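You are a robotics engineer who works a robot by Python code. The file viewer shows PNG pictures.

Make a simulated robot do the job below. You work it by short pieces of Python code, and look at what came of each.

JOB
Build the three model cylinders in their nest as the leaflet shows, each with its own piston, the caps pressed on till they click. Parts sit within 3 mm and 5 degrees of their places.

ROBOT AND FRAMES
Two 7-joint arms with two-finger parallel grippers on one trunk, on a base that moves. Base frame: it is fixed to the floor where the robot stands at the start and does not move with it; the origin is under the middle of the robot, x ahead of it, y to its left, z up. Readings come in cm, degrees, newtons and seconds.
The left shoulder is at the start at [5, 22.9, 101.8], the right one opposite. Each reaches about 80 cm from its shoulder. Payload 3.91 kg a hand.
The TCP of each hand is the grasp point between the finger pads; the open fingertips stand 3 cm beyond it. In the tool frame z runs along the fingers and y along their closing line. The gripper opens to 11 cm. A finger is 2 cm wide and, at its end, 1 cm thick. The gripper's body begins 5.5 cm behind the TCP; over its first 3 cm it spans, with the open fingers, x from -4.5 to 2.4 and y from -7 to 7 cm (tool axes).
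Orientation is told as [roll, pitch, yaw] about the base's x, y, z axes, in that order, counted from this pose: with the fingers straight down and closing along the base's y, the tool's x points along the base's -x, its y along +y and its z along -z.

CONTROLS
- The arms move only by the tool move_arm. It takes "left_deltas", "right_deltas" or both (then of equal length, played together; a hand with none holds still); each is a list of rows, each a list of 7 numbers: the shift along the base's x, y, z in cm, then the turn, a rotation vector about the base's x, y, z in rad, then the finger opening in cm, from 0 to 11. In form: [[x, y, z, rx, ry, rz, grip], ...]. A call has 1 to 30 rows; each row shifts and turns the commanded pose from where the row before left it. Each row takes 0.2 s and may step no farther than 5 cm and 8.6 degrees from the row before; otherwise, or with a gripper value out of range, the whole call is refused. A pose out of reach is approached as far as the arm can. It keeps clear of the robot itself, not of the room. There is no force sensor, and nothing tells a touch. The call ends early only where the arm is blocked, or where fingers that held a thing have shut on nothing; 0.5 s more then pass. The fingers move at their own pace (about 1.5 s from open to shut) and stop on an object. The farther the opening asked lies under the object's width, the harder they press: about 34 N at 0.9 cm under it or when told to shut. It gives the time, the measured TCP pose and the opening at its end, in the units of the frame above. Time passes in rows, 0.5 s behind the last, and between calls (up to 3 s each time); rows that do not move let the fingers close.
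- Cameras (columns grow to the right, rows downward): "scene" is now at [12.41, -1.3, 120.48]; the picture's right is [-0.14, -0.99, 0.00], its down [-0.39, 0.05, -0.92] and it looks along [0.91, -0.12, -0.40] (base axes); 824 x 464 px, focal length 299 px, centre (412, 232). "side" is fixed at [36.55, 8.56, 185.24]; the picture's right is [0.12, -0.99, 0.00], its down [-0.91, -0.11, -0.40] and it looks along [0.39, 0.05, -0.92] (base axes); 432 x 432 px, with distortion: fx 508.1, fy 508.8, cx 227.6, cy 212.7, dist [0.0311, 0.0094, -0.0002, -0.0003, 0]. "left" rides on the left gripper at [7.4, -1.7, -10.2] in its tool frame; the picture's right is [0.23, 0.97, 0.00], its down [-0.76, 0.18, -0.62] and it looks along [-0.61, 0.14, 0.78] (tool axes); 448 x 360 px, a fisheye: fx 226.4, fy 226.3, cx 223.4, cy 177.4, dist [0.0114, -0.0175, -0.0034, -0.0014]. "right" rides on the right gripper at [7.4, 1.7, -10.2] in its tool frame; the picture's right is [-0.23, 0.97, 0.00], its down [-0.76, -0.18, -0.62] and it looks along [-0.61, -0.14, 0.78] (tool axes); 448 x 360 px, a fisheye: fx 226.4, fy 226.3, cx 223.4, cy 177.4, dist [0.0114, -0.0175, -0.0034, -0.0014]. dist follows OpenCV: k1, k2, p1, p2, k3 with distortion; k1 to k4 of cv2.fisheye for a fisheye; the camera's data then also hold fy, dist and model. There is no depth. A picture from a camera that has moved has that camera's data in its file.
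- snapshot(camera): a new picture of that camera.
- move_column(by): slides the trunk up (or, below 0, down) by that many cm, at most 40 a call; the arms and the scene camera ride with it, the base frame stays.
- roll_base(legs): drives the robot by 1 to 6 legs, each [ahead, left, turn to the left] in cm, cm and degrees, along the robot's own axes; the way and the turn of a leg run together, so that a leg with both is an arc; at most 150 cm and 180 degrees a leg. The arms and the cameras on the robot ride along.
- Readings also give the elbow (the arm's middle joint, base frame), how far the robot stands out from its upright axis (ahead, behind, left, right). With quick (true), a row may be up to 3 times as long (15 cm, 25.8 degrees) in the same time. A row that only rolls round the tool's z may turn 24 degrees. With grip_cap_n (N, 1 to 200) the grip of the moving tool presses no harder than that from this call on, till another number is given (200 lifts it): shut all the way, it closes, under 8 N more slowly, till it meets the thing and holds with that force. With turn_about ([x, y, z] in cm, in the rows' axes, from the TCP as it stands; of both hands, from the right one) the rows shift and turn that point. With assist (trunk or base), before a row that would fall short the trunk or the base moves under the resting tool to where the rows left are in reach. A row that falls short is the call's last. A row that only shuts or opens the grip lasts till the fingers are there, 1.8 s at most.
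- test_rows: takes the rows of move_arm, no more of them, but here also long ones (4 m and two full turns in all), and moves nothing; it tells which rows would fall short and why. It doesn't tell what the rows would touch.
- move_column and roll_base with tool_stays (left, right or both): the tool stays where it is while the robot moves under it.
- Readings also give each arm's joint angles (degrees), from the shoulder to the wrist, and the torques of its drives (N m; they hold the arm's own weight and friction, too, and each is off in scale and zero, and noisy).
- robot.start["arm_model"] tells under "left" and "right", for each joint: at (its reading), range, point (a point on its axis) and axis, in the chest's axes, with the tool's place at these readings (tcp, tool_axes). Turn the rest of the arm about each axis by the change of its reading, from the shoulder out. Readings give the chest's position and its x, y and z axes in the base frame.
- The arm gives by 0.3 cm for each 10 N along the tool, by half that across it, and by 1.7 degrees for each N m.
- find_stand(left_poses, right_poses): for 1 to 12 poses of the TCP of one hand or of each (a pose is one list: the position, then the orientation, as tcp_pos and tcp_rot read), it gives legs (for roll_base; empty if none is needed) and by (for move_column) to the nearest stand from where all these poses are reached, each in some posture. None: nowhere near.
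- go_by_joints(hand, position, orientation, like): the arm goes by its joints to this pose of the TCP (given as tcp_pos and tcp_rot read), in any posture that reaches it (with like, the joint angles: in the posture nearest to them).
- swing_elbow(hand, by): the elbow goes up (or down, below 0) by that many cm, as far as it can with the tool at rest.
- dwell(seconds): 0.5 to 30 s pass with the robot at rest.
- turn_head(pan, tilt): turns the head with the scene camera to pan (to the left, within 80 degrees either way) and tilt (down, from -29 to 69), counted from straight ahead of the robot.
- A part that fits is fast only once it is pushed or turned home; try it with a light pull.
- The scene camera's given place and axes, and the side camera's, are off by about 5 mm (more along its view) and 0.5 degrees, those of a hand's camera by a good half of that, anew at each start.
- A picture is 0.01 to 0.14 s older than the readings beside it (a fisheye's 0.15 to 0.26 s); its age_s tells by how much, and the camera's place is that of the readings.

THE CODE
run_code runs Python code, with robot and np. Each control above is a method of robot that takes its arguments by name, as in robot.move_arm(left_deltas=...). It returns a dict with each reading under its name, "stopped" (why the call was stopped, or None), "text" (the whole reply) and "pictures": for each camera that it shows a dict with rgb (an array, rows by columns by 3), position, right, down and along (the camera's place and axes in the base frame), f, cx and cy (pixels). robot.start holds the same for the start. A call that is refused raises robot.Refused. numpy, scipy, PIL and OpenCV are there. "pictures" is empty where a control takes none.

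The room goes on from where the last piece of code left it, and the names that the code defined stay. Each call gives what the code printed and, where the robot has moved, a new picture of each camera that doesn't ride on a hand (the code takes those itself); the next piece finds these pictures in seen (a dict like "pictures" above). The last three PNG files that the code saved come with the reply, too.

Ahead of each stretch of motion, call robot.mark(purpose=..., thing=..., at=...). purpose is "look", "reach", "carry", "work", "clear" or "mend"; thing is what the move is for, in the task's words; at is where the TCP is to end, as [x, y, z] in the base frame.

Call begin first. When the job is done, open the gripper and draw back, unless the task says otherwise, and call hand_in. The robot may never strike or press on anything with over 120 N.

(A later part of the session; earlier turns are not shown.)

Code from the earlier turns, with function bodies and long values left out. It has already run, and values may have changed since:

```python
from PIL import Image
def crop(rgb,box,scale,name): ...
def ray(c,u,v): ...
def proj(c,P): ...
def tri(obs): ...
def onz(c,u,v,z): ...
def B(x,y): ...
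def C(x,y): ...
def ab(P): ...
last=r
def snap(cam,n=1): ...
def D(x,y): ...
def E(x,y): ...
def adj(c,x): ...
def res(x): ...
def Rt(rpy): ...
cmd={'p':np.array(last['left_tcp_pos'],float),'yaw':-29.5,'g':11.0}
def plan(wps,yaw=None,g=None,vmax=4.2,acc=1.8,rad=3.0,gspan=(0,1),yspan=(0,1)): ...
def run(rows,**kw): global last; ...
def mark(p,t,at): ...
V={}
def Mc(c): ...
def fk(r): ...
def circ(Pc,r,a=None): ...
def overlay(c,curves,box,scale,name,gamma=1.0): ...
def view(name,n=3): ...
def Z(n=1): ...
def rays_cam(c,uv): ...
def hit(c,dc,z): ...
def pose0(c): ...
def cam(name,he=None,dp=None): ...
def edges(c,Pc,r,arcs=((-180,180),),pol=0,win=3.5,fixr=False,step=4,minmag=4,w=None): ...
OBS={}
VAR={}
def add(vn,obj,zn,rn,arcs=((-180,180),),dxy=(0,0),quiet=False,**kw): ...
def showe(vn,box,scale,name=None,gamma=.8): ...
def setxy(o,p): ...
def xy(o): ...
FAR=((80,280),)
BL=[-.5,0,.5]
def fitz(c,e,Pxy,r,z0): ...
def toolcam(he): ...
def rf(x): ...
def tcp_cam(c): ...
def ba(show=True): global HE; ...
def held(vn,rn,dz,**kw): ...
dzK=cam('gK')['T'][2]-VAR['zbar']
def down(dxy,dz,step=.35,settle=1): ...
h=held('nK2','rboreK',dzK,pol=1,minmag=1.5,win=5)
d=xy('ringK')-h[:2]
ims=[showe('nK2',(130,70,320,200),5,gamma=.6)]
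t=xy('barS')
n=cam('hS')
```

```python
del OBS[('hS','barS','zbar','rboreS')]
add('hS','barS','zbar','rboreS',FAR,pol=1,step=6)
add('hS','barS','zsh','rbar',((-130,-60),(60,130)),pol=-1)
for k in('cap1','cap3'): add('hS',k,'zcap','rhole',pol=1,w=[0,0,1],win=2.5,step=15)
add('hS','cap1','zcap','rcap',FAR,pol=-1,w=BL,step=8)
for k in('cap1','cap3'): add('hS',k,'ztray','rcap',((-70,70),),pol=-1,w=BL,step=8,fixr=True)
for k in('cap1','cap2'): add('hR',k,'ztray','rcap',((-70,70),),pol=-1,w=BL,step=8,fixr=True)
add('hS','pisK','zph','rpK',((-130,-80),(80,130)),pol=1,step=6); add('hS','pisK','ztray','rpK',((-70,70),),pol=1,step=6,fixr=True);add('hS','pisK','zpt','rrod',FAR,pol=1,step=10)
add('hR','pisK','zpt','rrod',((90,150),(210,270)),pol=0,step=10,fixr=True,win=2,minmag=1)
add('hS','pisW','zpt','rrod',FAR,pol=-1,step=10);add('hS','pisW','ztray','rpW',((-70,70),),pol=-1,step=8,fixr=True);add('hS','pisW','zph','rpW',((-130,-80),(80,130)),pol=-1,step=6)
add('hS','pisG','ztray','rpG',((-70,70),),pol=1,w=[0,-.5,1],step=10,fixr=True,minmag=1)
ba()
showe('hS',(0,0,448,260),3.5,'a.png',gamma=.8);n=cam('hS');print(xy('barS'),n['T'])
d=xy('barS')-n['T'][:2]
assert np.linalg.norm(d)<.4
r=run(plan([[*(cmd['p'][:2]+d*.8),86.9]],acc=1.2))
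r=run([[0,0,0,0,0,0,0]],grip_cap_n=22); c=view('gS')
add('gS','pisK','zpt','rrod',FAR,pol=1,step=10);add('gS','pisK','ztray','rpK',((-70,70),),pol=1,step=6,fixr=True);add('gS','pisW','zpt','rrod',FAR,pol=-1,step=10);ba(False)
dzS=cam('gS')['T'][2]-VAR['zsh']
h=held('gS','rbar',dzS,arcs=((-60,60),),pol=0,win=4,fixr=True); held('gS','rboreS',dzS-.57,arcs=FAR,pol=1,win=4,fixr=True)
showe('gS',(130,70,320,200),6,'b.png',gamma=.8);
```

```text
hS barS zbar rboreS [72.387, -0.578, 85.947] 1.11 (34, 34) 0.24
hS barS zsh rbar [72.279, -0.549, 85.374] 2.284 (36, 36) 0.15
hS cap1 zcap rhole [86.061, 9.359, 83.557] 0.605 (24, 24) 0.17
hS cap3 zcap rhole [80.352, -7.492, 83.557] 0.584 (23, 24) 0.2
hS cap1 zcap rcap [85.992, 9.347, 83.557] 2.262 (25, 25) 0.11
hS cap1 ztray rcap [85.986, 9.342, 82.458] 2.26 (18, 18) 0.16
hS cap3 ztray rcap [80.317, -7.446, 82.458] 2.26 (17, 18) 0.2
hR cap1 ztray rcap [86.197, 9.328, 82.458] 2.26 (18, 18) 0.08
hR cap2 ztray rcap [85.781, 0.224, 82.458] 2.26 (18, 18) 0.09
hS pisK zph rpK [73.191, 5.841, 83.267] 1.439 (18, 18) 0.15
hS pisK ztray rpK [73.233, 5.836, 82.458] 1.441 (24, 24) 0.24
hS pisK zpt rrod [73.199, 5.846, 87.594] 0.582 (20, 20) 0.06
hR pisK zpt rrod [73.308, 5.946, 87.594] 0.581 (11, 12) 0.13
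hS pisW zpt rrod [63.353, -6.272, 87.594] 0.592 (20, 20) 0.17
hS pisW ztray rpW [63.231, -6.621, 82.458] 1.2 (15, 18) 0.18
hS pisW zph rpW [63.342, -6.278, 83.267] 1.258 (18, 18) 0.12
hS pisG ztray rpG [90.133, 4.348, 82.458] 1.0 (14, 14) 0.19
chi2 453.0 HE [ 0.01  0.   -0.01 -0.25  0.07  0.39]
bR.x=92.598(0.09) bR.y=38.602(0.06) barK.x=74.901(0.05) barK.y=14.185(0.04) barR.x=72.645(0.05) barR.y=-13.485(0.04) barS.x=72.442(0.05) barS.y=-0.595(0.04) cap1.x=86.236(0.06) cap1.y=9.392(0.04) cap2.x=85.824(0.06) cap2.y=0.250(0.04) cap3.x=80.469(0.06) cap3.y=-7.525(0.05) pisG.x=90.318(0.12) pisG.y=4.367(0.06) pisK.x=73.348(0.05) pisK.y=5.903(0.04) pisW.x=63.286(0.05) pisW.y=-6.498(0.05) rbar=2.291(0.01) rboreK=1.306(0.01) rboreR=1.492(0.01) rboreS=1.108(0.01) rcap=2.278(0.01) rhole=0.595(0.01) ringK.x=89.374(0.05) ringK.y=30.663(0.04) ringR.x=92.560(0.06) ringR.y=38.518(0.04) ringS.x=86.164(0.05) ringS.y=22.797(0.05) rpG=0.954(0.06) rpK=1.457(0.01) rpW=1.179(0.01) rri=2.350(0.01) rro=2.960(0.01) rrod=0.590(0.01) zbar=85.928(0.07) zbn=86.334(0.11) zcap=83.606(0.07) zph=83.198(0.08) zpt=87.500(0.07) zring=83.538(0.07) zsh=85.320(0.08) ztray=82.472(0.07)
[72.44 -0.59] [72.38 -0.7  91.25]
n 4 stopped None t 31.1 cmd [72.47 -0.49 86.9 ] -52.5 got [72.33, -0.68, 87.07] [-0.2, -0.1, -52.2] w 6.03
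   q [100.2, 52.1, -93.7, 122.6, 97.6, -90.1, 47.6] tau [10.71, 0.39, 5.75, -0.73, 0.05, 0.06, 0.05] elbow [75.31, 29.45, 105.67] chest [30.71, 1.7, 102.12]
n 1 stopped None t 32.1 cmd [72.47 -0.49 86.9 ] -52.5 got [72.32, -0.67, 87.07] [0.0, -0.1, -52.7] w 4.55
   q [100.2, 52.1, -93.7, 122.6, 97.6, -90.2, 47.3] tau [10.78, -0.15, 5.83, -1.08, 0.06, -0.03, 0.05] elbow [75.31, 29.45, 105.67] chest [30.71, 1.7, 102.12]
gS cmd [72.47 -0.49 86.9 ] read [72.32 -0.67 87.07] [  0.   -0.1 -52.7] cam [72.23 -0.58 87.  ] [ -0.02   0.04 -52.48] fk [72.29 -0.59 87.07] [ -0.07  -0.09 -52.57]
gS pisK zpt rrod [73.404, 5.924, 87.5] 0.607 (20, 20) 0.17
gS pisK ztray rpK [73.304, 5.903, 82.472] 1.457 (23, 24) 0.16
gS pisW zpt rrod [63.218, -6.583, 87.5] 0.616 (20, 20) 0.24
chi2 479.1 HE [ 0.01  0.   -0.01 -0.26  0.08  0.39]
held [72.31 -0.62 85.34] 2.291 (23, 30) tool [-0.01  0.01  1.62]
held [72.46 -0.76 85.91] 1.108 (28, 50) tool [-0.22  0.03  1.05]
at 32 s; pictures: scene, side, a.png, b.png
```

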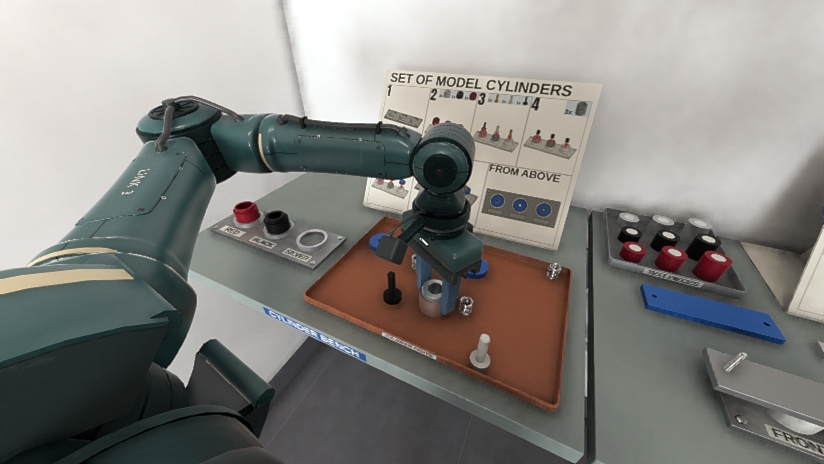

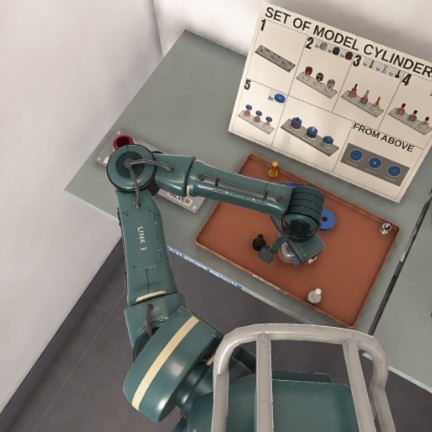

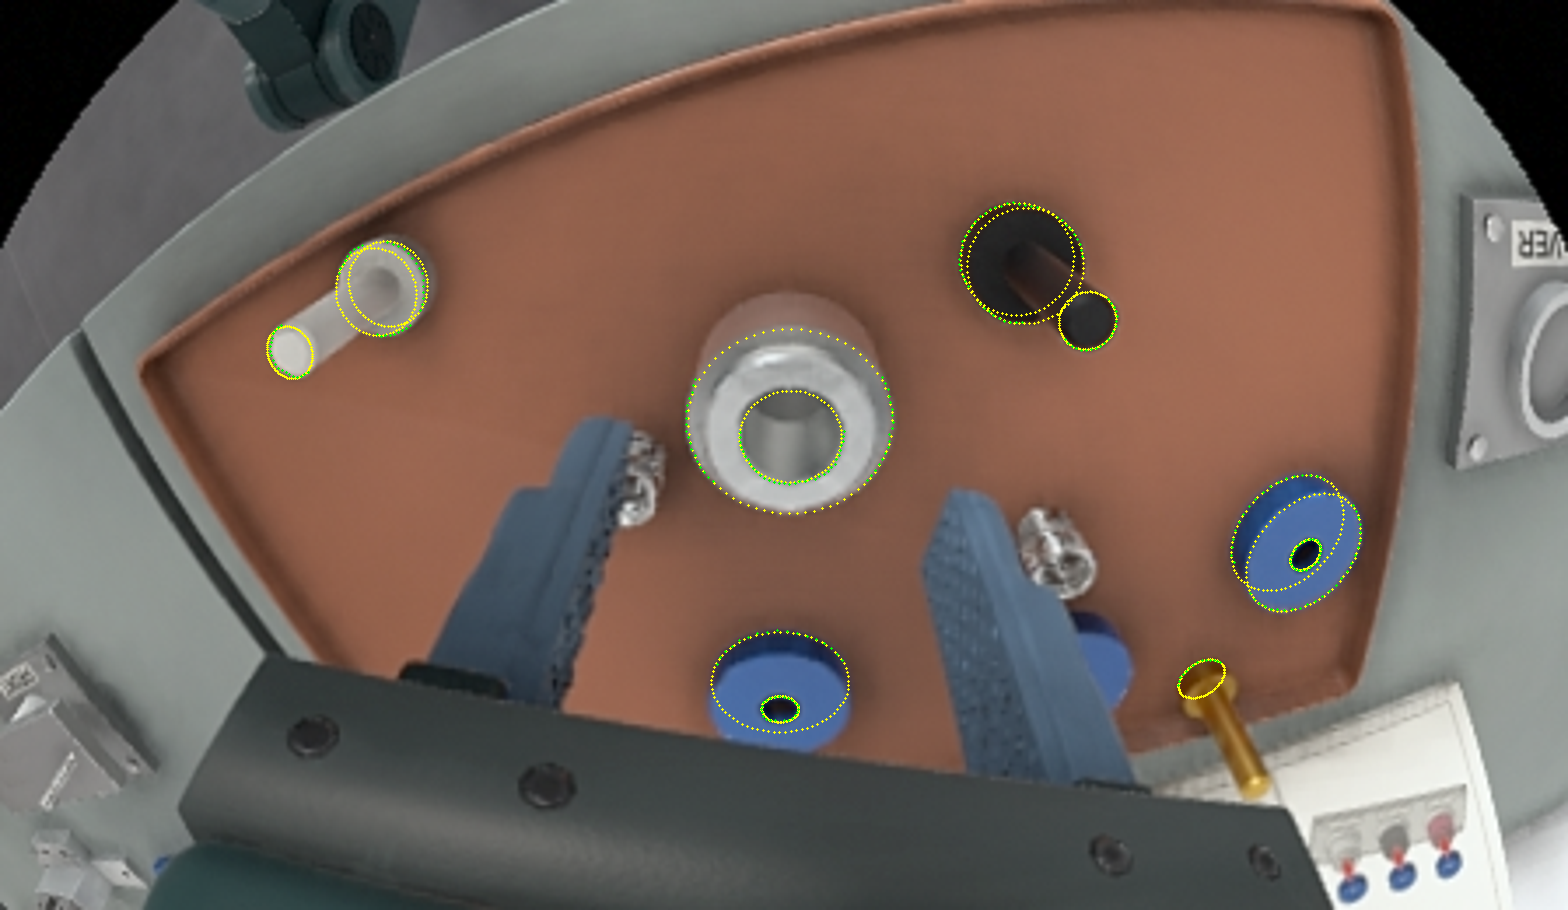

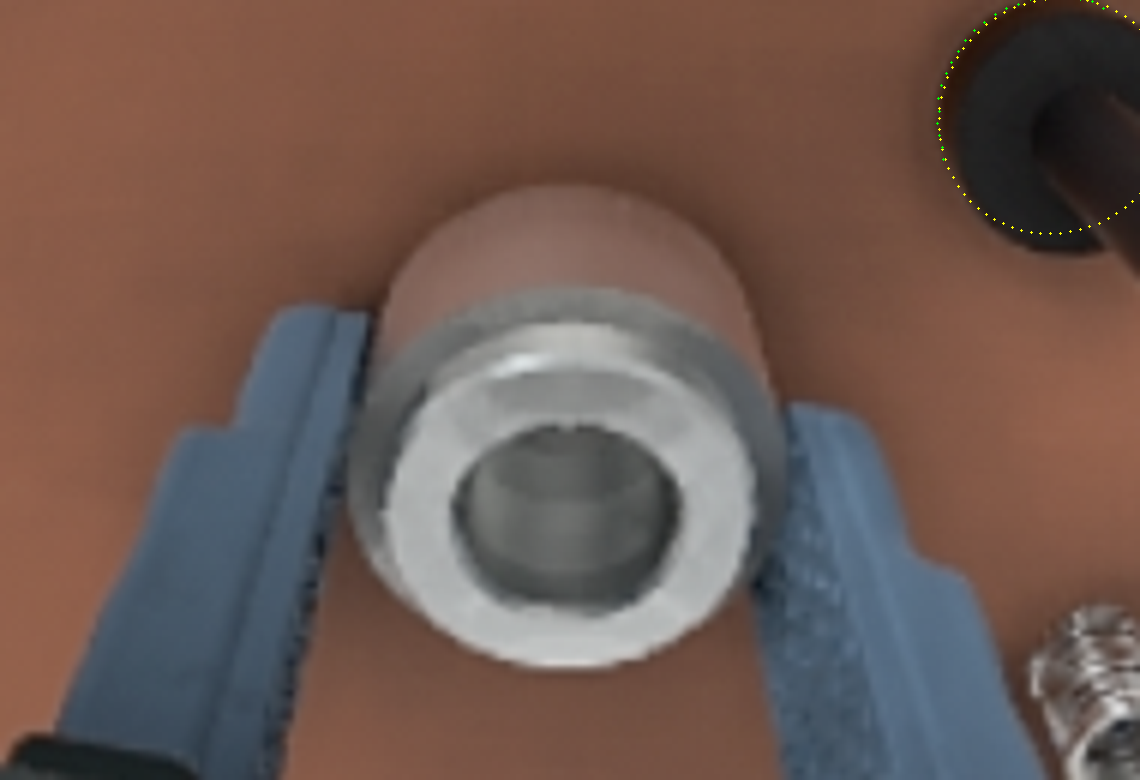

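```python
del OBS[('hS','pisW','ztray','rpW')]
ba()
def worst(n=8):
    out=[]
    for (v,obj,zn,rn),o in OBS.items():
        c=cam(v); Pc=np.r_[xy(obj),VAR[zn]]; uv=proj(c,circ(Pc,VAR[rn],np.linspace(0,6.2832,1500)))
        dd=np.linalg.norm(o['e'][:,None]-uv[None],axis=2).min(1); out.append((round(float(np.sqrt((dd**2).mean())),2),v,obj,zn,rn))
    print(sorted(out)[::-1][:n])
worst()
for vn,gv in(('gR1','gR1'),('gK','gK'),('gS','gS')):
    for zn in('ztray','zsh'): h=held(vn,'rbar',cam(gv)['T'][2]-VAR[zn],arcs=((-55,55),),pol=0,win=4,fixr=True,minmag=1)
t=xy('ringS')+[0.05,.1]
mark('carry','silver barrel',[*t,87.45])
r=run(plan([[*cmd['p'][:2],95.5],[*t,95],[*t,88.8]],yaw=-22.5,rad=2.5,acc=1.4,yspan=(.2,.8))+Z(2)); c=view('nS')
showe('nS',(60,50,448,210),4,'a.png',gamma=.7);
```

```text
chi2 311.2 HE [ 0.02  0.   -0.01 -0.15  0.09  0.4 ]
bR.x=92.560(0.09) bR.y=38.621(0.06) barK.x=74.851(0.05) barK.y=14.185(0.04) barR.x=72.590(0.05) barR.y=-13.458(0.04) barS.x=72.392(0.05) barS.y=-0.560(0.04) cap1.x=86.193(0.06) cap1.y=9.426(0.04) cap2.x=85.780(0.06) cap2.y=0.286(0.04) cap3.x=80.425(0.06) cap3.y=-7.494(0.05) pisG.x=90.288(0.12) pisG.y=4.399(0.05) pisK.x=73.279(0.05) pisK.y=5.923(0.04) pisW.x=63.316(0.05) pisW.y=-6.285(0.05) rbar=2.287(0.01) rboreK=1.306(0.01) rboreR=1.491(0.01) rboreS=1.108(0.01) rcap=2.269(0.01) rhole=0.595(0.01) ringK.x=89.328(0.05) ringK.y=30.685(0.04) ringR.x=92.513(0.06) ringR.y=38.537(0.04) ringS.x=86.119(0.05) ringS.y=22.823(0.05) rpG=0.956(0.07) rpK=1.433(0.01) rpW=1.256(0.01) rri=2.349(0.01) rro=2.957(0.01) rrod=0.590(0.01) zbar=85.943(0.07) zbn=86.322(0.11) zcap=83.590(0.07) zph=83.288(0.08) zpt=87.598(0.07) zring=83.534(0.07) zsh=85.339(0.08) ztray=82.432(0.07)
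[(0.49, 'hS', 'barS', 'zbar', 'rboreS'), (0.38, 'hS', 'barS', 'zsh', 'rbar'), (0.37, 'nK2', 'ringS', 'zring', 'rro'), (0.37, 'gK', 'barS', 'zbar', 'rboreS'), (0.36, 'nK', 'ringS', 'zring', 'rro'), (0.34, 'nK', 'ringS', 'zring', 'rri'), (0.33, 'nR3', 'ringK', 'zring', 'rri'), (0.33, 'nK2', 'ringS', 'zring', 'rri')]
held [ 72.59 -13.46  82.43] 2.287 (28, 28) tool [-0.28 -0.    4.53]
held [ 72.59 -13.46  85.34] 2.287 (25, 28) tool [-0.27  0.01  1.63]
held [74.83 14.2  82.43] 2.287 (27, 28) tool [-0.05  0.01  4.47]
held [74.84 14.19 85.34] 2.287 (28, 28) tool [-0.06  0.01  1.57]
held [72.29 -0.56 82.43] 2.287 (28, 28) tool [0.05 0.   4.49]
held [72.29 -0.57 85.34] 2.287 (22, 28) tool [ 0.04 -0.    1.59]
n 15 stopped None t 35.4 cmd [86.17 22.92 88.8 ] -22.5 got [86.18, 22.84, 88.82] [0.1, 0.1, -22.8] w 4.55
   q [99.4, 85.6, -89.6, 104.8, 93.2, -99.5, 26.2] tau [7.95, -0.99, 6.88, -0.42, 0.08, -0.06, 0.01] elbow [65.33, 43.95, 102.76] chest [30.72, 1.71, 102.14]
nS cmd [86.17 22.92 88.8 ] read [86.18 22.84 88.82] [  0.1   0.1 -22.8] cam [86.17 22.85 88.76] [  0.05   0.16 -22.77] fk [86.15 22.82 88.8 ] [  0.12   0.21 -22.82]
at 35 s; pictures: scene, side, a.png
```

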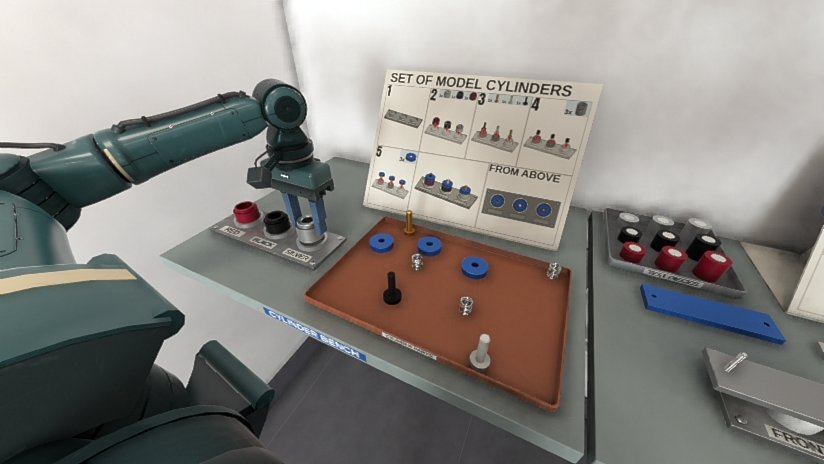

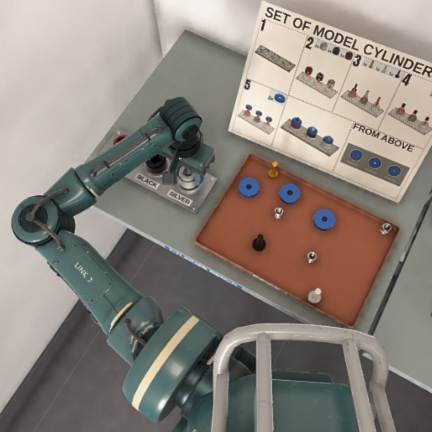

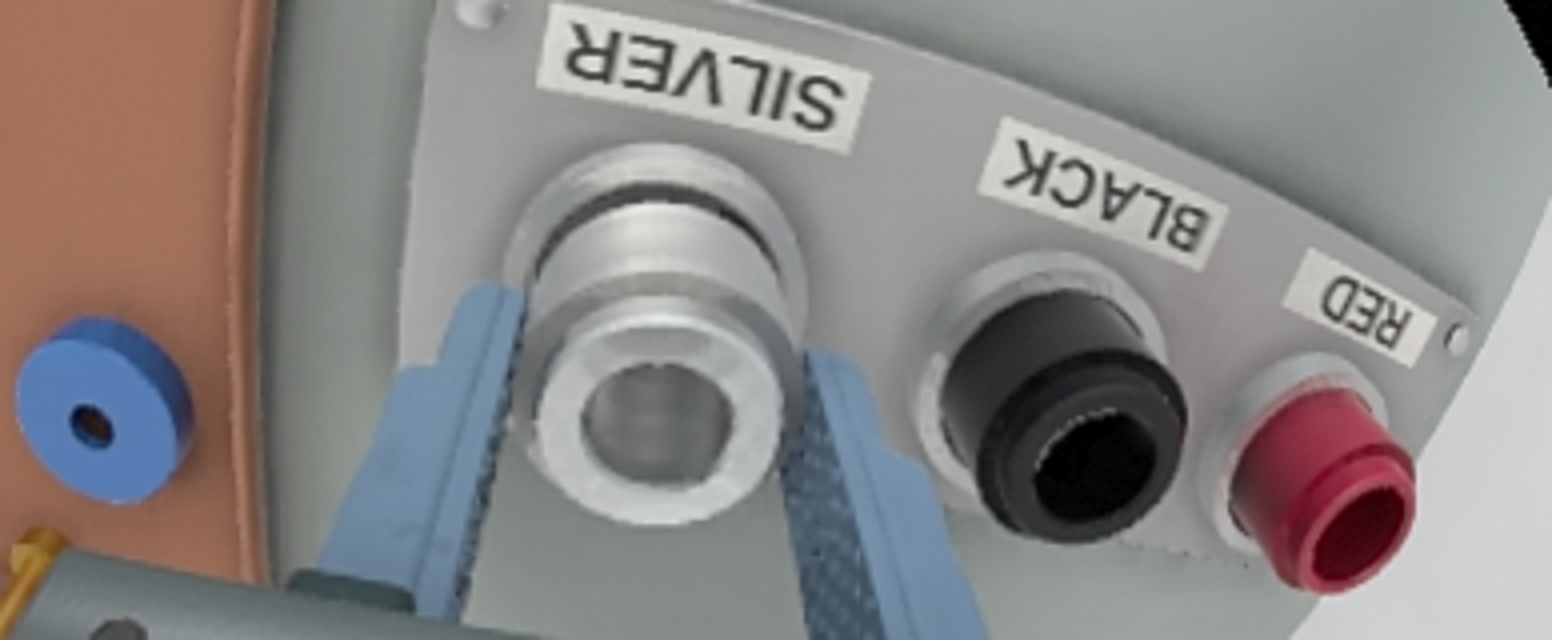

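```python
setxy('bK',xy('ringK'))
add('nS','ringS','zring','rri',((-60,60),),pol=1,win=2,fixr=True)
add('nS','cap1','zcap','rhole',pol=1,w=[0,0,1],win=2.5,step=15);add('nS','cap1','zcap','rcap',FAR,pol=-1,w=BL,step=8);add('nS','cap1','ztray','rcap',((-70,70),),pol=-1,w=BL,step=8,fixr=True)
add('nS','bR','zbn','rboreR',pol=1,w=[1,0,0],step=6,win=2);add('nS','bK','zbn','rboreK',pol=1,step=6,minmag=1.5)
ba(['bR','bK','zbn','ringS'])
dzS=cam('gS')['T'][2]-VAR['ztray']
h=held('nS','rbar',dzS,arcs=((-55,55),),pol=-1,win=2.5,fixr=True);d=xy('ringS')-h[:2];print(d,cam('nS')['T'])
if np.linalg.norm(d)<.07:
    r=down(d*.7,cam('gS')['T'][2]+.38-cam('nS')['T'][2],step=.35,settle=0); c=view('nS2')
    showe('nS2',(130,70,320,200),6,'a.png',gamma=1);
```

```text
nS ringS zring rri [86.007, 22.849, 83.534] 2.349 (30, 30) 0.19
nS cap1 zcap rhole [86.193, 9.526, 83.59] 0.624 (24, 24) 0.12
nS cap1 zcap rcap [86.169, 9.571, 83.59] 2.261 (25, 25) 0.15
nS cap1 ztray rcap [86.177, 9.547, 82.432] 2.269 (18, 18) 0.08
nS bR zbn rboreR [92.596, 38.74, 86.322] 1.477 (53, 60) 0.2
nS bK zbn rboreK [89.395, 30.785, 86.322] 1.287 (55, 60) 0.24
chi2 345.7 HE [ 0.03  0.   -0.01 -0.13  0.03  0.42]
bK.x=89.430(0.07) bK.y=30.711(0.04) bR.x=92.574(0.07) bR.y=38.620(0.05) ringS.x=86.077(0.05) ringS.y=22.788(0.04) zbn=86.306(0.09)
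held [86.14 22.81 84.23] 2.29 (28, 28) tool [ 0.05 -0.01  4.54]
[-0.07 -0.02] [86.21 22.79 88.77]
n 5 stopped None t 37.1 cmd [86.12 22.91 87.32] -22.5 got [86.16, 22.79, 87.35] [0.0, 0.0, -22.7] w 4.55
   q [97.8, 86.3, -90.3, 105.7, 92.4, -97.1, 26.4] tau [7.09, -0.23, 6.18, 0.16, 0.29, -0.24, 0.05] elbow [65.14, 44.04, 102.5] chest [30.73, 1.7, 102.14]
nS2 cmd [86.12 22.91 87.32] read [86.16 22.79 87.35] [  0.    0.  -22.7] cam [86.06 22.83 87.38] [  0.06  -0.1  -22.74] fk [86.02 22.83 87.44] [  0.12  -0.01 -22.7 ]
at 37 s; pictures: scene, side, a.png
```

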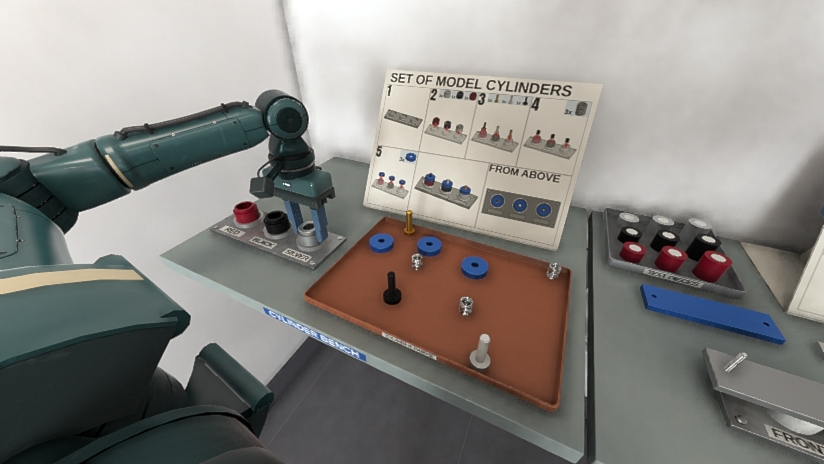

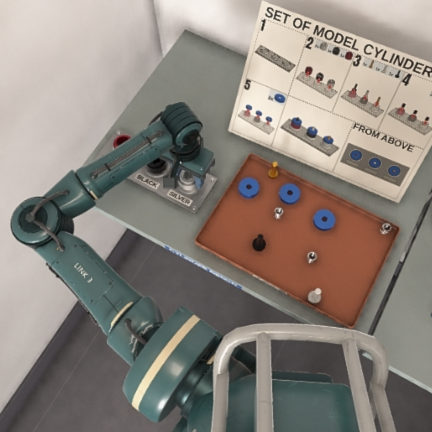

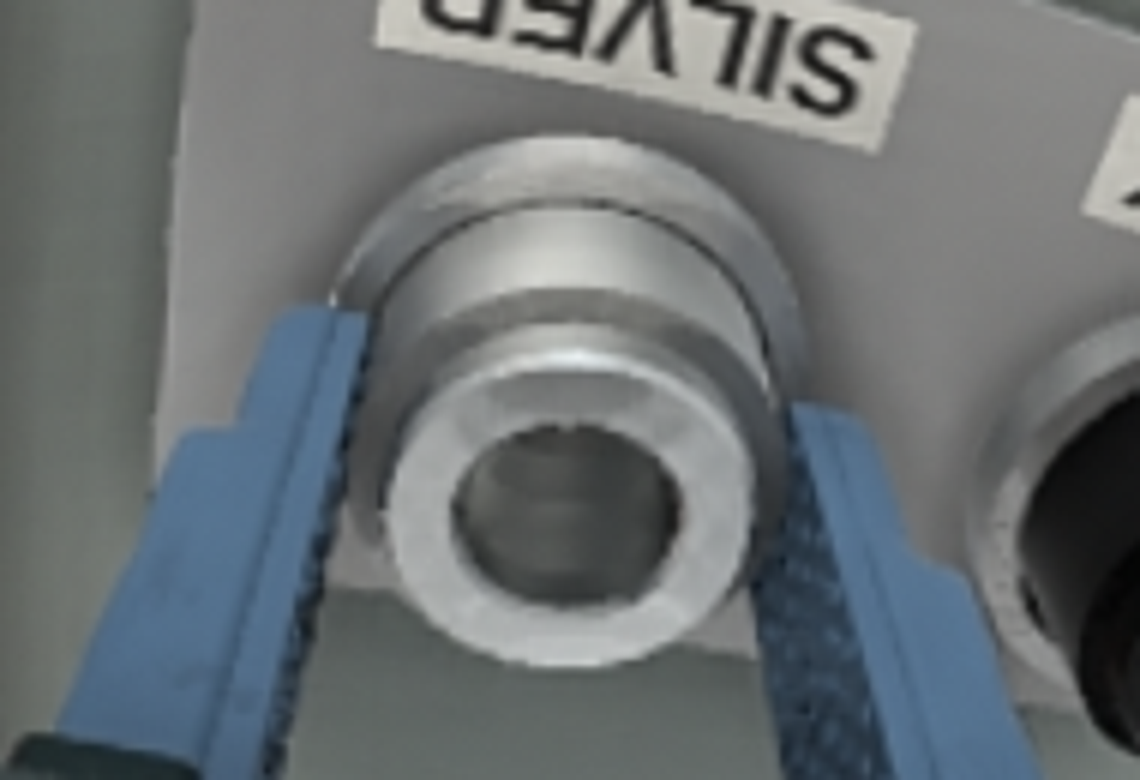

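```python
for vn,dzb,rn,xo in(('nR4',4.53,'rboreR',-.28),('gR1',4.53,'rboreR',-.28),('gS',4.52,'rboreS',.05)):
    n=cam(vn); Pc=n['T']+n['R']@np.array([xo,0,dzb]); f=edges(n,Pc+[0,0,.5],VAR[rn],((140,220),),pol=0,win=3,fixr=True,minmag=.5)
    print(vn,'floor above bottom',fitz(n,f['e'],Pc[:2],VAR[rn],Pc[2])-Pc[2],f['n'])
mark('clear','silver barrel',cmd['p']+[0,0,6])
r=run([[0,0,0.03,0,0,0,5.6]])
t=xy('pisK')+[.05,.1]
mark('reach','black piston',[*t,89])
r=run(plan([[*cmd['p'][:2],94.5],[*t,94.5],[*t,91.8]],g=3.5,gspan=(.25,.6),rad=3,acc=1.6)+Z(1)); c=view('hpK')
add('hpK','pisK','zpt','rrod',FAR,pol=1,step=10);add('hpK','pisK','ztray','rpK',((-70,70),),pol=1,step=6,fixr=True);add('hpK','pisW','zpt','rrod',FAR,pol=-1,step=10)
ba(['pis','zp'])
showe('hpK',(0,0,448,260),3.5,'a.png',gamma=.8);print(xy('pisK'),cam('hpK')['T'])
```

```text
nR4 floor above bottom 4.951644132064345 (17, 20)
gR1 floor above bottom 4.97765655133135 (20, 20)
gS floor above bottom 0.36979868411660277 (15, 20)
n 1 stopped None t 37.6 cmd [86.12 22.91 87.35] -22.5 got [86.02, 22.84, 87.33] [0.0, -0.1, -22.7] w 5.64
   q [97.8, 86.4, -90.3, 106.0, 92.4, -97.1, 26.5] tau [7.65, -1.18, 6.36, -0.7, 0.14, -0.05, 0.0] elbow [65.14, 44.04, 102.5] chest [30.71, 1.7, 102.14]
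n 11 stopped None t 40.3 cmd [73.34  6.02 91.8 ] -22.5 got [73.28, 5.92, 91.76] [0.0, 0.3, -22.5] w 5.65
   q [107.5, 64.4, -91.5, 125.9, 104.8, -97.3, 69.4] tau [8.82, -0.59, 5.45, -1.48, 0.07, 0.03, -0.01] elbow [72.79, 35.36, 106.82] chest [30.71, 1.7, 102.15]
hpK cmd [73.34  6.02 91.8 ] read [73.28  5.92 91.76] [  0.    0.3 -22.5] cam [73.18  5.93 91.69] [  0.04   0.24 -22.43] fk [73.23  5.88 91.87] [  0.13   0.3  -22.49]
hpK pisK zpt rrod [73.246, 5.98, 87.559] 0.6 (20, 20) 0.18
hpK pisK ztray rpK [73.259, 5.975, 82.371] 1.433 (24, 24) 0.15
hpK pisW zpt rrod [63.308, -6.255, 87.559] 0.611 (20, 20) 0.18
chi2 355.1 HE [ 0.03  0.   -0.01 -0.15  0.03  0.43]
pisG.x=90.335(0.11) pisG.y=4.391(0.05) pisK.x=73.283(0.04) pisK.y=5.929(0.03) pisW.x=63.295(0.05) pisW.y=-6.306(0.05) zph=83.248(0.07) zpt=87.556(0.07)
[73.28  5.93] [73.23  5.87 91.78]
at 40 s; pictures: scene, side, a.png
```

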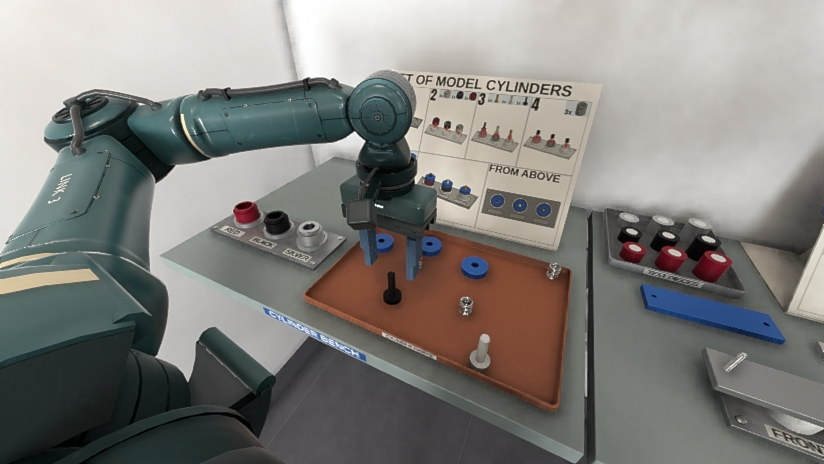

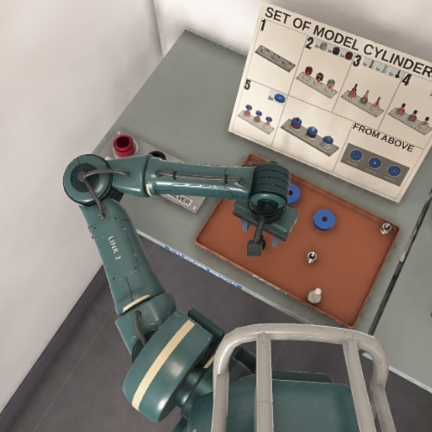

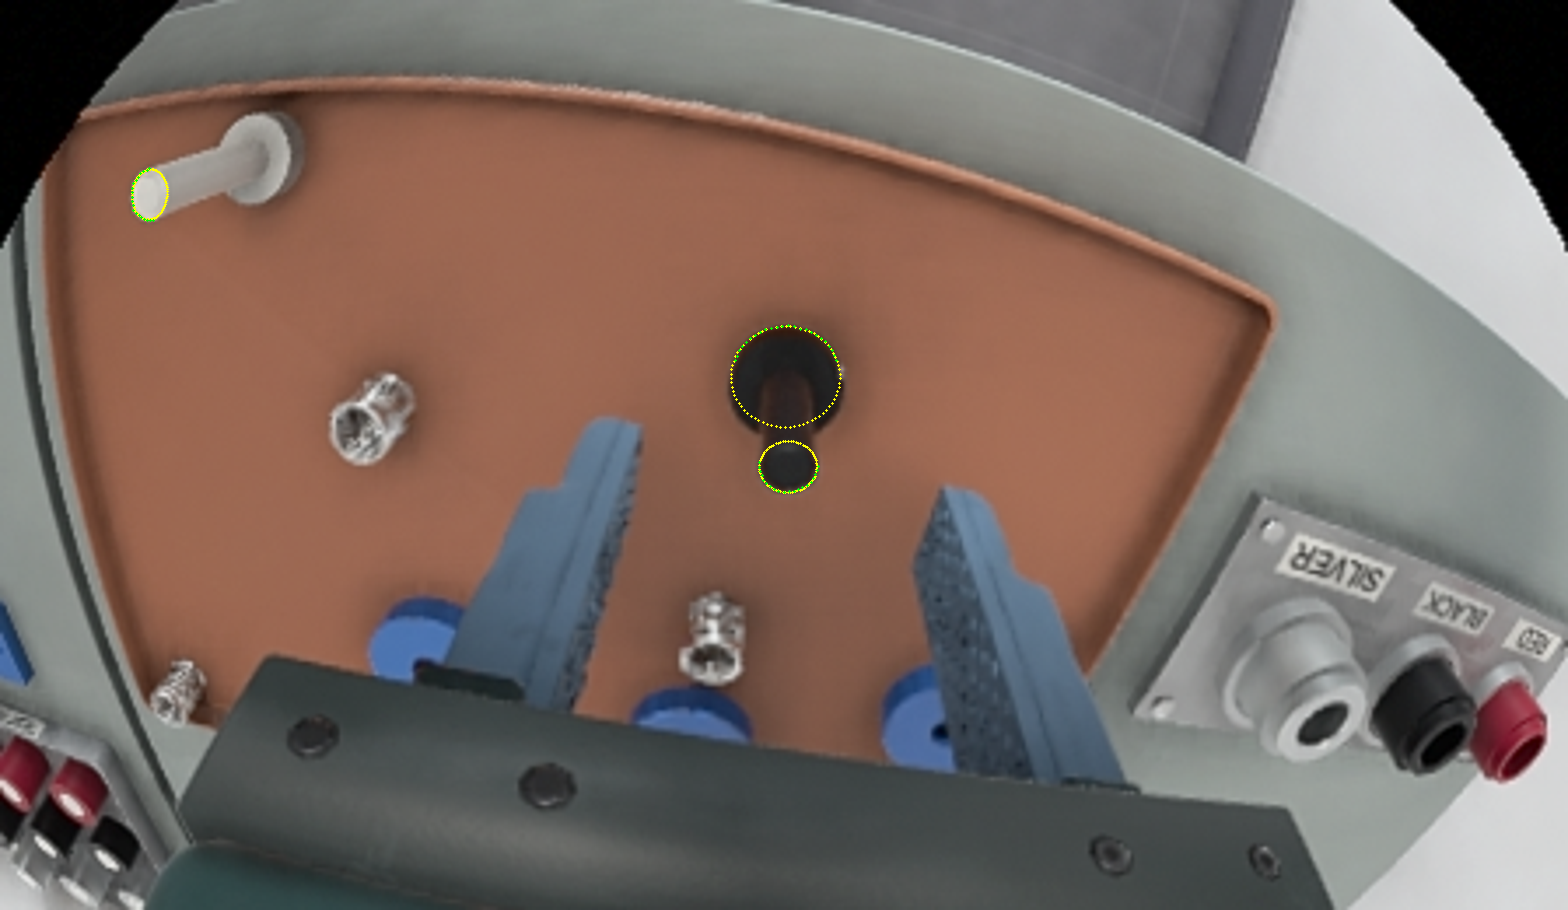

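```python
print(last['text'][:300])
rows=plan([[*(cmd['p'][:2]+[.04,.05]),89.0]],acc=1.2)
for q in rows:q[6]=3.0
r=run(rows); c=view('gpK0')
r=run([[0,0,0,0,0,0,0]],grip_cap_n=20); c=view('gpK');print(r['text'])
Image.fromarray(np.vstack([overlay(V[k],[],(130,80,330,210),5,None,.6) for k in('gpK0','gpK')])).save('a.png')
```

```text
clock: 40.3
left_tcp_pos: [73.28, 5.92, 91.76]
left_tcp_rot: [0.0, 0.3, -22.5]
left_grip_width: 5.65
left_joint angles: [107.5, 64.4, -91.5, 125.9, 104.8, -97.3, 69.4]
left_joint torques: [8.82, -0.59, 5.45, -1.48, 0.07, 0.03, -0.01]
left_elbow: [72.79, 35.36, 106.82]
right_tcp_pos: [53.0, -25.61, 1
n 3 stopped None t 41.4 cmd [73.38  6.07 89.  ] -22.5 got [73.42, 5.97, 88.89] [0.0, 0.0, -22.5] w 3.23
   q [103.8, 65.5, -93.3, 127.5, 100.2, -93.8, 69.3] tau [8.61, -1.09, 5.18, -1.39, 0.15, -0.07, -0.01] elbow [72.08, 35.97, 105.57] chest [30.71, 1.71, 102.15]
gpK0 cmd [73.38  6.07 89.  ] read [73.42  5.97 88.89] [  0.    0.  -22.5] cam [73.35  5.89 88.9 ] [ -0.1   -0.03 -22.42] fk [73.33  5.96 88.91] [ -0.07  -0.   -22.44]
n 1 stopped None t 42.9 cmd [73.38  6.07 89.  ] -22.5 got [73.41, 5.98, 88.94] [0.1, 0.0, -22.5] w 1.11
   q [103.8, 65.4, -93.2, 127.5, 100.3, -93.9, 69.3] tau [9.04, -0.83, 5.49, -1.17, 0.0, 0.03, 0.02] elbow [72.08, 35.97, 105.57] chest [30.71, 1.71, 102.15]
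gpK cmd [73.38  6.07 89.  ] read [73.41  5.98 88.94] [  0.1   0.  -22.5] cam [73.34  5.9  88.94] [ -0.07   0.04 -22.43] fk [73.29  5.93 88.96] [ -0.04   0.04 -22.55]
clock: 42.9
left_tcp_pos: [73.41, 5.98, 88.94]
left_tcp_rot: [0.1, 0.0, -22.5]
left_grip_width: 1.11
left_joint angles: [103.8, 65.4, -93.2, 127.5, 100.3, -93.9, 69.3]
left_joint torques: [9.04, -0.83, 5.49, -1.17, 0.0, 0.03, 0.02]
left_elbow: [72.08, 35.97, 105.57]
right_tcp_pos: [53.0, -25.61, 112.77]
right_tcp_rot: [0.0, 0.0, -29.6]
right_grip_width: 11.01
right_joint angles: [125.2, 34.3, -75.2, 101.0, -51.2, 114.8, -100.3]
right_joint torques: [10.09, -0.7, 4.78, -2.43, 0.05, -0.02, 0.04]
right_elbow: [34.75, -44.87, 118.12]
left joints allow a turn about the tool's z of: [240.0, -100.0]
trunk travel left (down, up): [-24.1, 26.2]
robot x, y, heading: [30.42, 1.74, -29.3]
stands out: [39.6, 29.5, 56.3, 45.3]
chest position: [30.71, 1.71, 102.15]
chest axes: [[0.8699, -0.4933, 0.0], [0.4933, 0.8699, 0.0], [0.0, 0.0, 1.0]]
head pan, tilt: [32.9, 36.0]
at 43 s; pictures: scene, side, a.png
```

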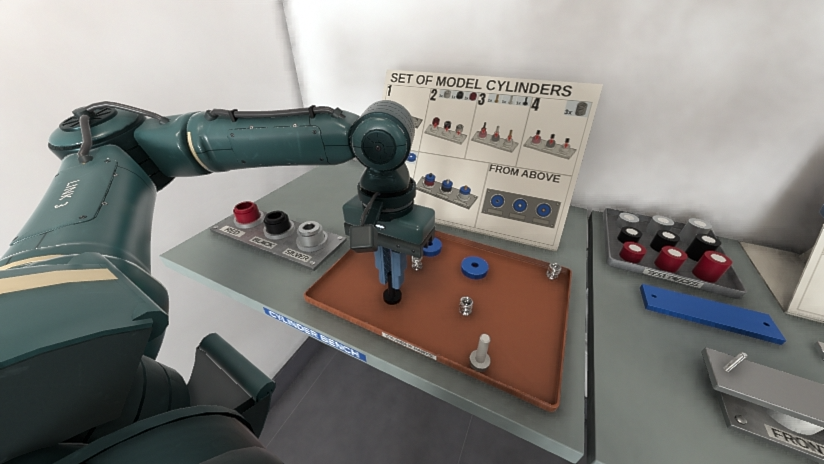

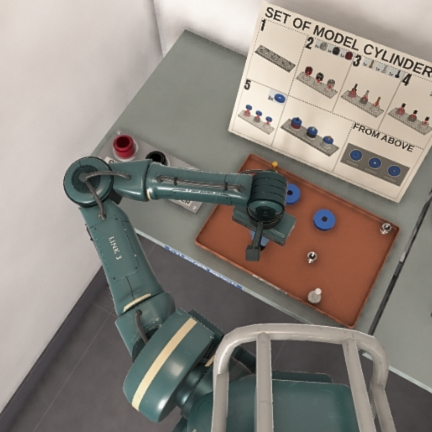

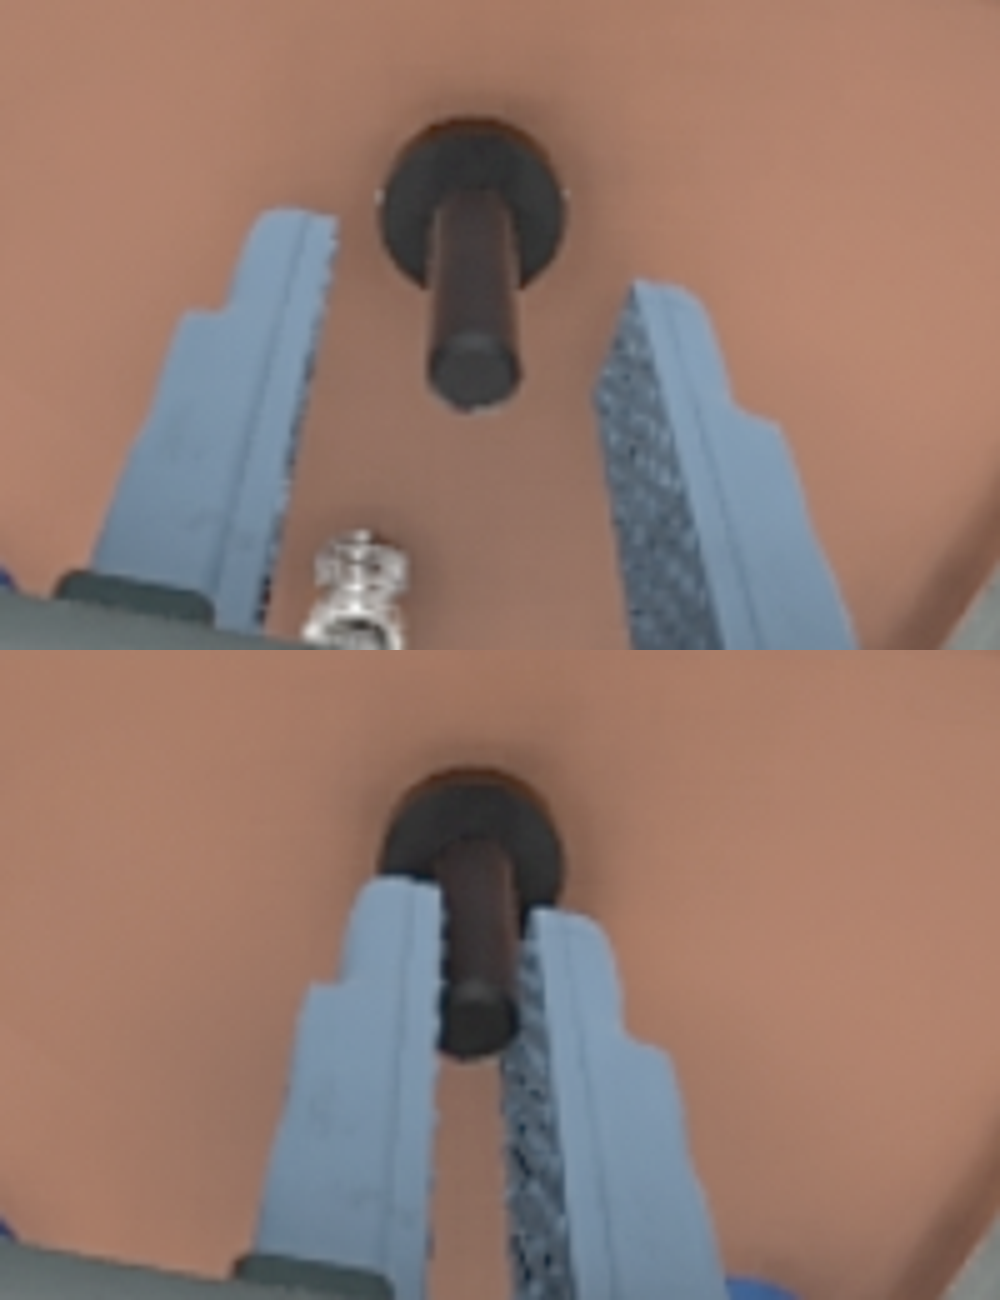

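```python
def addK(vn,rod=True):
    if rod: add(vn,'pisK','zpt','rrod',FAR,pol=1,step=10)
    add(vn,'pisK','ztray','rpK',((-70,70),),pol=1,step=6,fixr=True)
addK('gpK0');add('gpK0','pisW','zpt','rrod',FAR,pol=-1,step=10);add('gpK','pisW','zpt','rrod',FAR,pol=-1,step=10);ba(False)
dzp=cam('gpK')['T'][2]-VAR['ztray'];print(dzp)
held('gpK','rpK',dzp,arcs=((-70,70),),pol=1,fixr=True)
t=xy('ringR')+[.05,.12]
mark('carry','black piston',[*t,89.85])
r=run(plan([[*cmd['p'][:2],97.5],[*t,97.5],[*t,93.8]],rad=2.5,acc=1.4)+Z(2)); c=view('npK')
showe('npK',(0,30,330,210),5,'a.png',gamma=.6);
```

```text
gpK0 pisK zpt rrod [73.31, 5.957, 87.556] 0.599 (18, 20) 0.22
gpK0 pisK ztray rpK [73.35, 5.959, 82.372] 1.433 (24, 24) 0.2
gpK0 pisW zpt rrod [63.368, -6.383, 87.556] 0.605 (20, 20) 0.16
gpK pisW zpt rrod [63.283, -6.427, 87.556] 0.593 (20, 20) 0.16
chi2 379.1 HE [ 0.04  0.   -0.01 -0.17  0.04  0.43]
6.525426206750012
held [73.33  5.98 82.38] 1.43 (35, 35) tool [0.01 0.01 6.53]
n 17 stopped None t 46.5 cmd [92.56 38.65 93.8 ] -22.5 got [92.46, 38.6, 93.79] [0.0, -0.2, -22.5] w 1.1
   q [103.0, 87.3, -83.5, 74.1, 85.1, -108.7, -7.1] tau [6.28, -2.79, 5.68, 0.5, 0.11, 0.04, 0.07] elbow [64.57, 44.2, 103.34] chest [30.64, 1.65, 102.05]
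npK cmd [92.56 38.65 93.8 ] read [92.46 38.6  93.79] [  0.   -0.2 -22.5] cam [92.53 38.64 93.73] [  0.05  -0.26 -22.67] fk [92.38 38.58 93.6 ] [  0.    -0.19 -22.68]
at 47 s; pictures: scene, side, a.png
```

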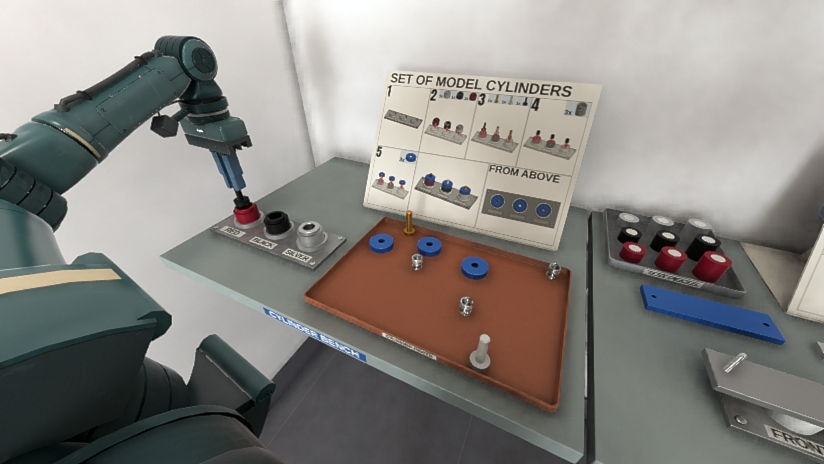

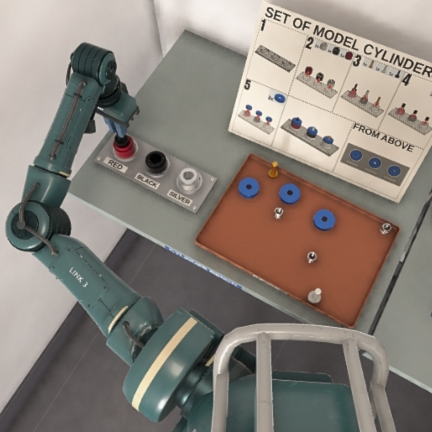

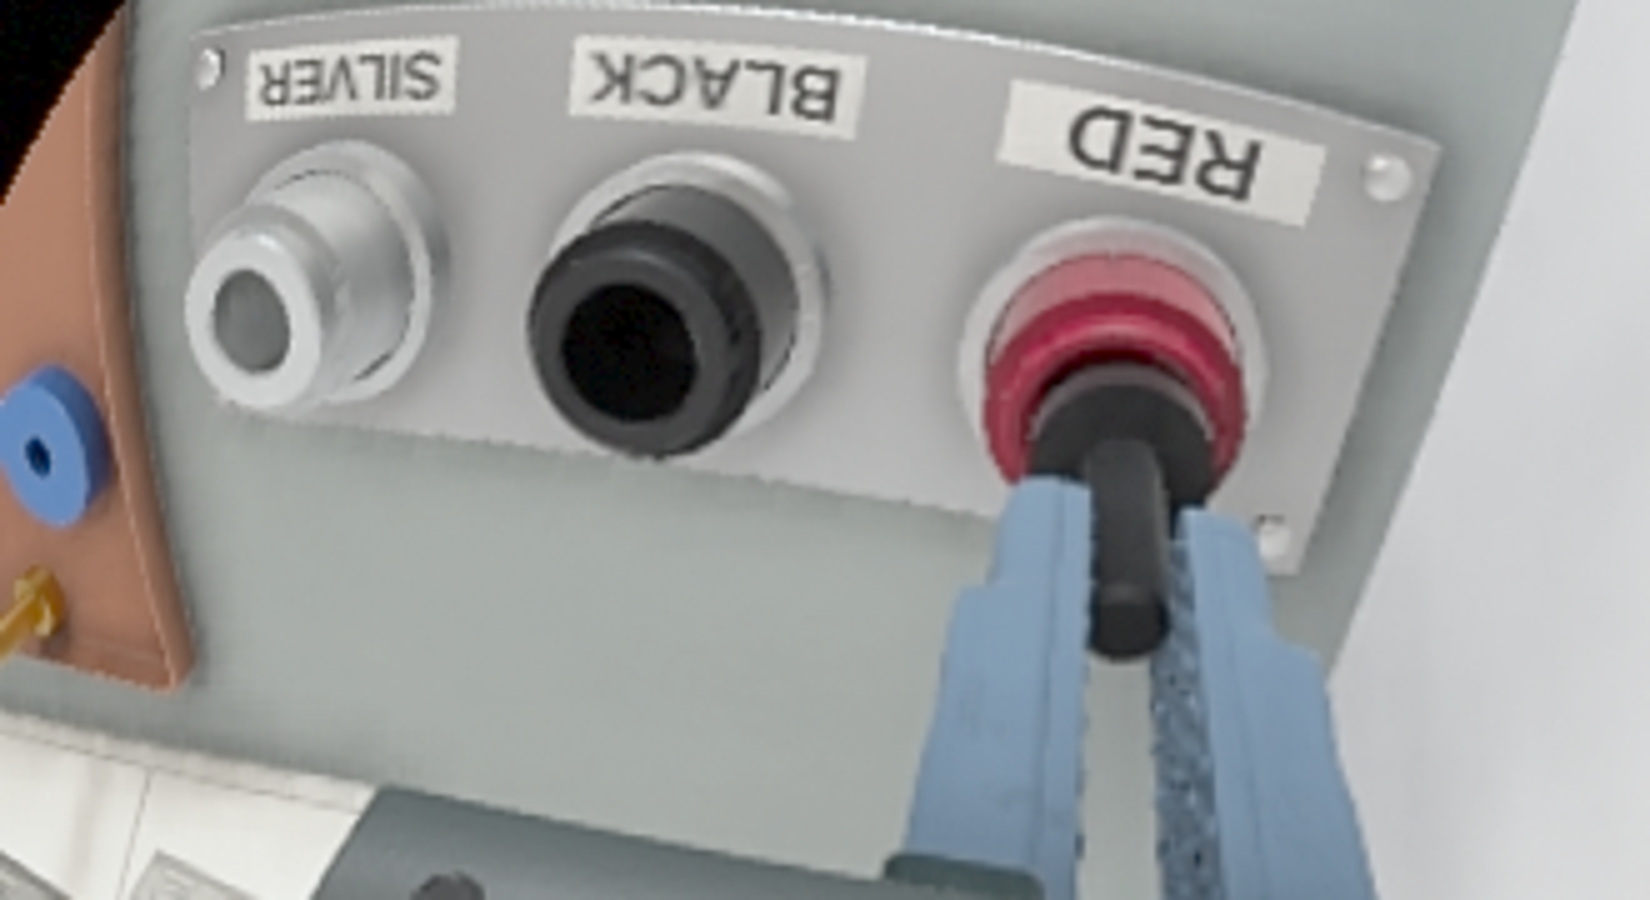

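```python
VAR['zshn']=VAR['zsh']+.42; setxy('bS',xy('ringS'))
vn='npK'
add(vn,'bR','zshn','rbar',((-110,110),),pol=1,w=[0,.5,.5]);add(vn,'bK','zshn','rbar',((-130,-50),(50,130)),pol=1)
add(vn,'bK','zbn','rboreK',pol=1,step=6,minmag=1.5);add(vn,'bS','zbn','rboreS',pol=1,step=6)
add('nK','bR','zshn','rbar',((-110,-80),(80,110)),pol=1,w=[0,.5,.5],fixr=True);add('nS','bK','zshn','rbar',((-110,-80),(80,110)),pol=1,fixr=True)
ba(['bR','bK','bS','zbn','zsh','ring'])
h=held(vn,'rpK',dzp,arcs=((-100,-50),(50,100)),pol=1,w=[1,-.5,-.5],fixr=True,win=2)
h2=held(vn,'rpK',dzp,arcs=((-70,70),),pol=1,w=[1,-1,-1],fixr=True,win=2,minmag=1)
print(xy('bR')-h[:2],xy('bR')-h2[:2],cam(vn)['T'])
n=cam(vn);overlay(n,[circ(h2,VAR['rpK']),circ([*xy('bR'),VAR['zbn']],VAR['rboreR']),circ([*xy('bR'),VAR['zshn']],VAR['rbar'])],(180,65,270,145),12,'a.png',.6);
```

```text
npK bR zshn rbar [92.506, 38.5, 85.735] 2.292 (51, 55) 0.18
npK bK zshn rbar [89.289, 30.622, 85.735] 2.282 (39, 40) 0.19
npK bK zbn rboreK [89.274, 30.618, 86.324] 1.305 (55, 60) 0.21
npK bS zbn rboreS [85.998, 22.729, 86.324] 1.103 (60, 60) 0.23
nK bR zshn rbar [92.53, 38.607, 85.735] 2.289 (16, 16) 0.15
nS bK zshn rbar [89.408, 30.731, 85.735] 2.289 (16, 16) 0.16
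chi2 404.5 HE [ 0.04  0.   -0.01 -0.18  0.05  0.43]
bK.x=89.343(0.05) bK.y=30.692(0.04) bR.x=92.519(0.06) bR.y=38.576(0.04) bS.x=86.060(0.06) bS.y=22.824(0.06) ringK.x=89.305(0.05) ringK.y=30.664(0.03) ringR.x=92.504(0.05) ringR.y=38.524(0.04) ringS.x=86.076(0.05) ringS.y=22.794(0.04) zbn=86.383(0.07) zring=83.534(0.07) zsh=85.337(0.07) zshn=85.793(0.08)
held [92.15 38.7  87.2 ] 1.429 (13, 26) tool [ 0.35 -0.09  6.52]
held [92.47 38.67 87.2 ] 1.429 (34, 35) tool [ 0.04 -0.01  6.53]
[ 0.37 -0.13] [ 0.05 -0.09] [92.48 38.67 93.73]
at 47 s; pictures: a.png
```

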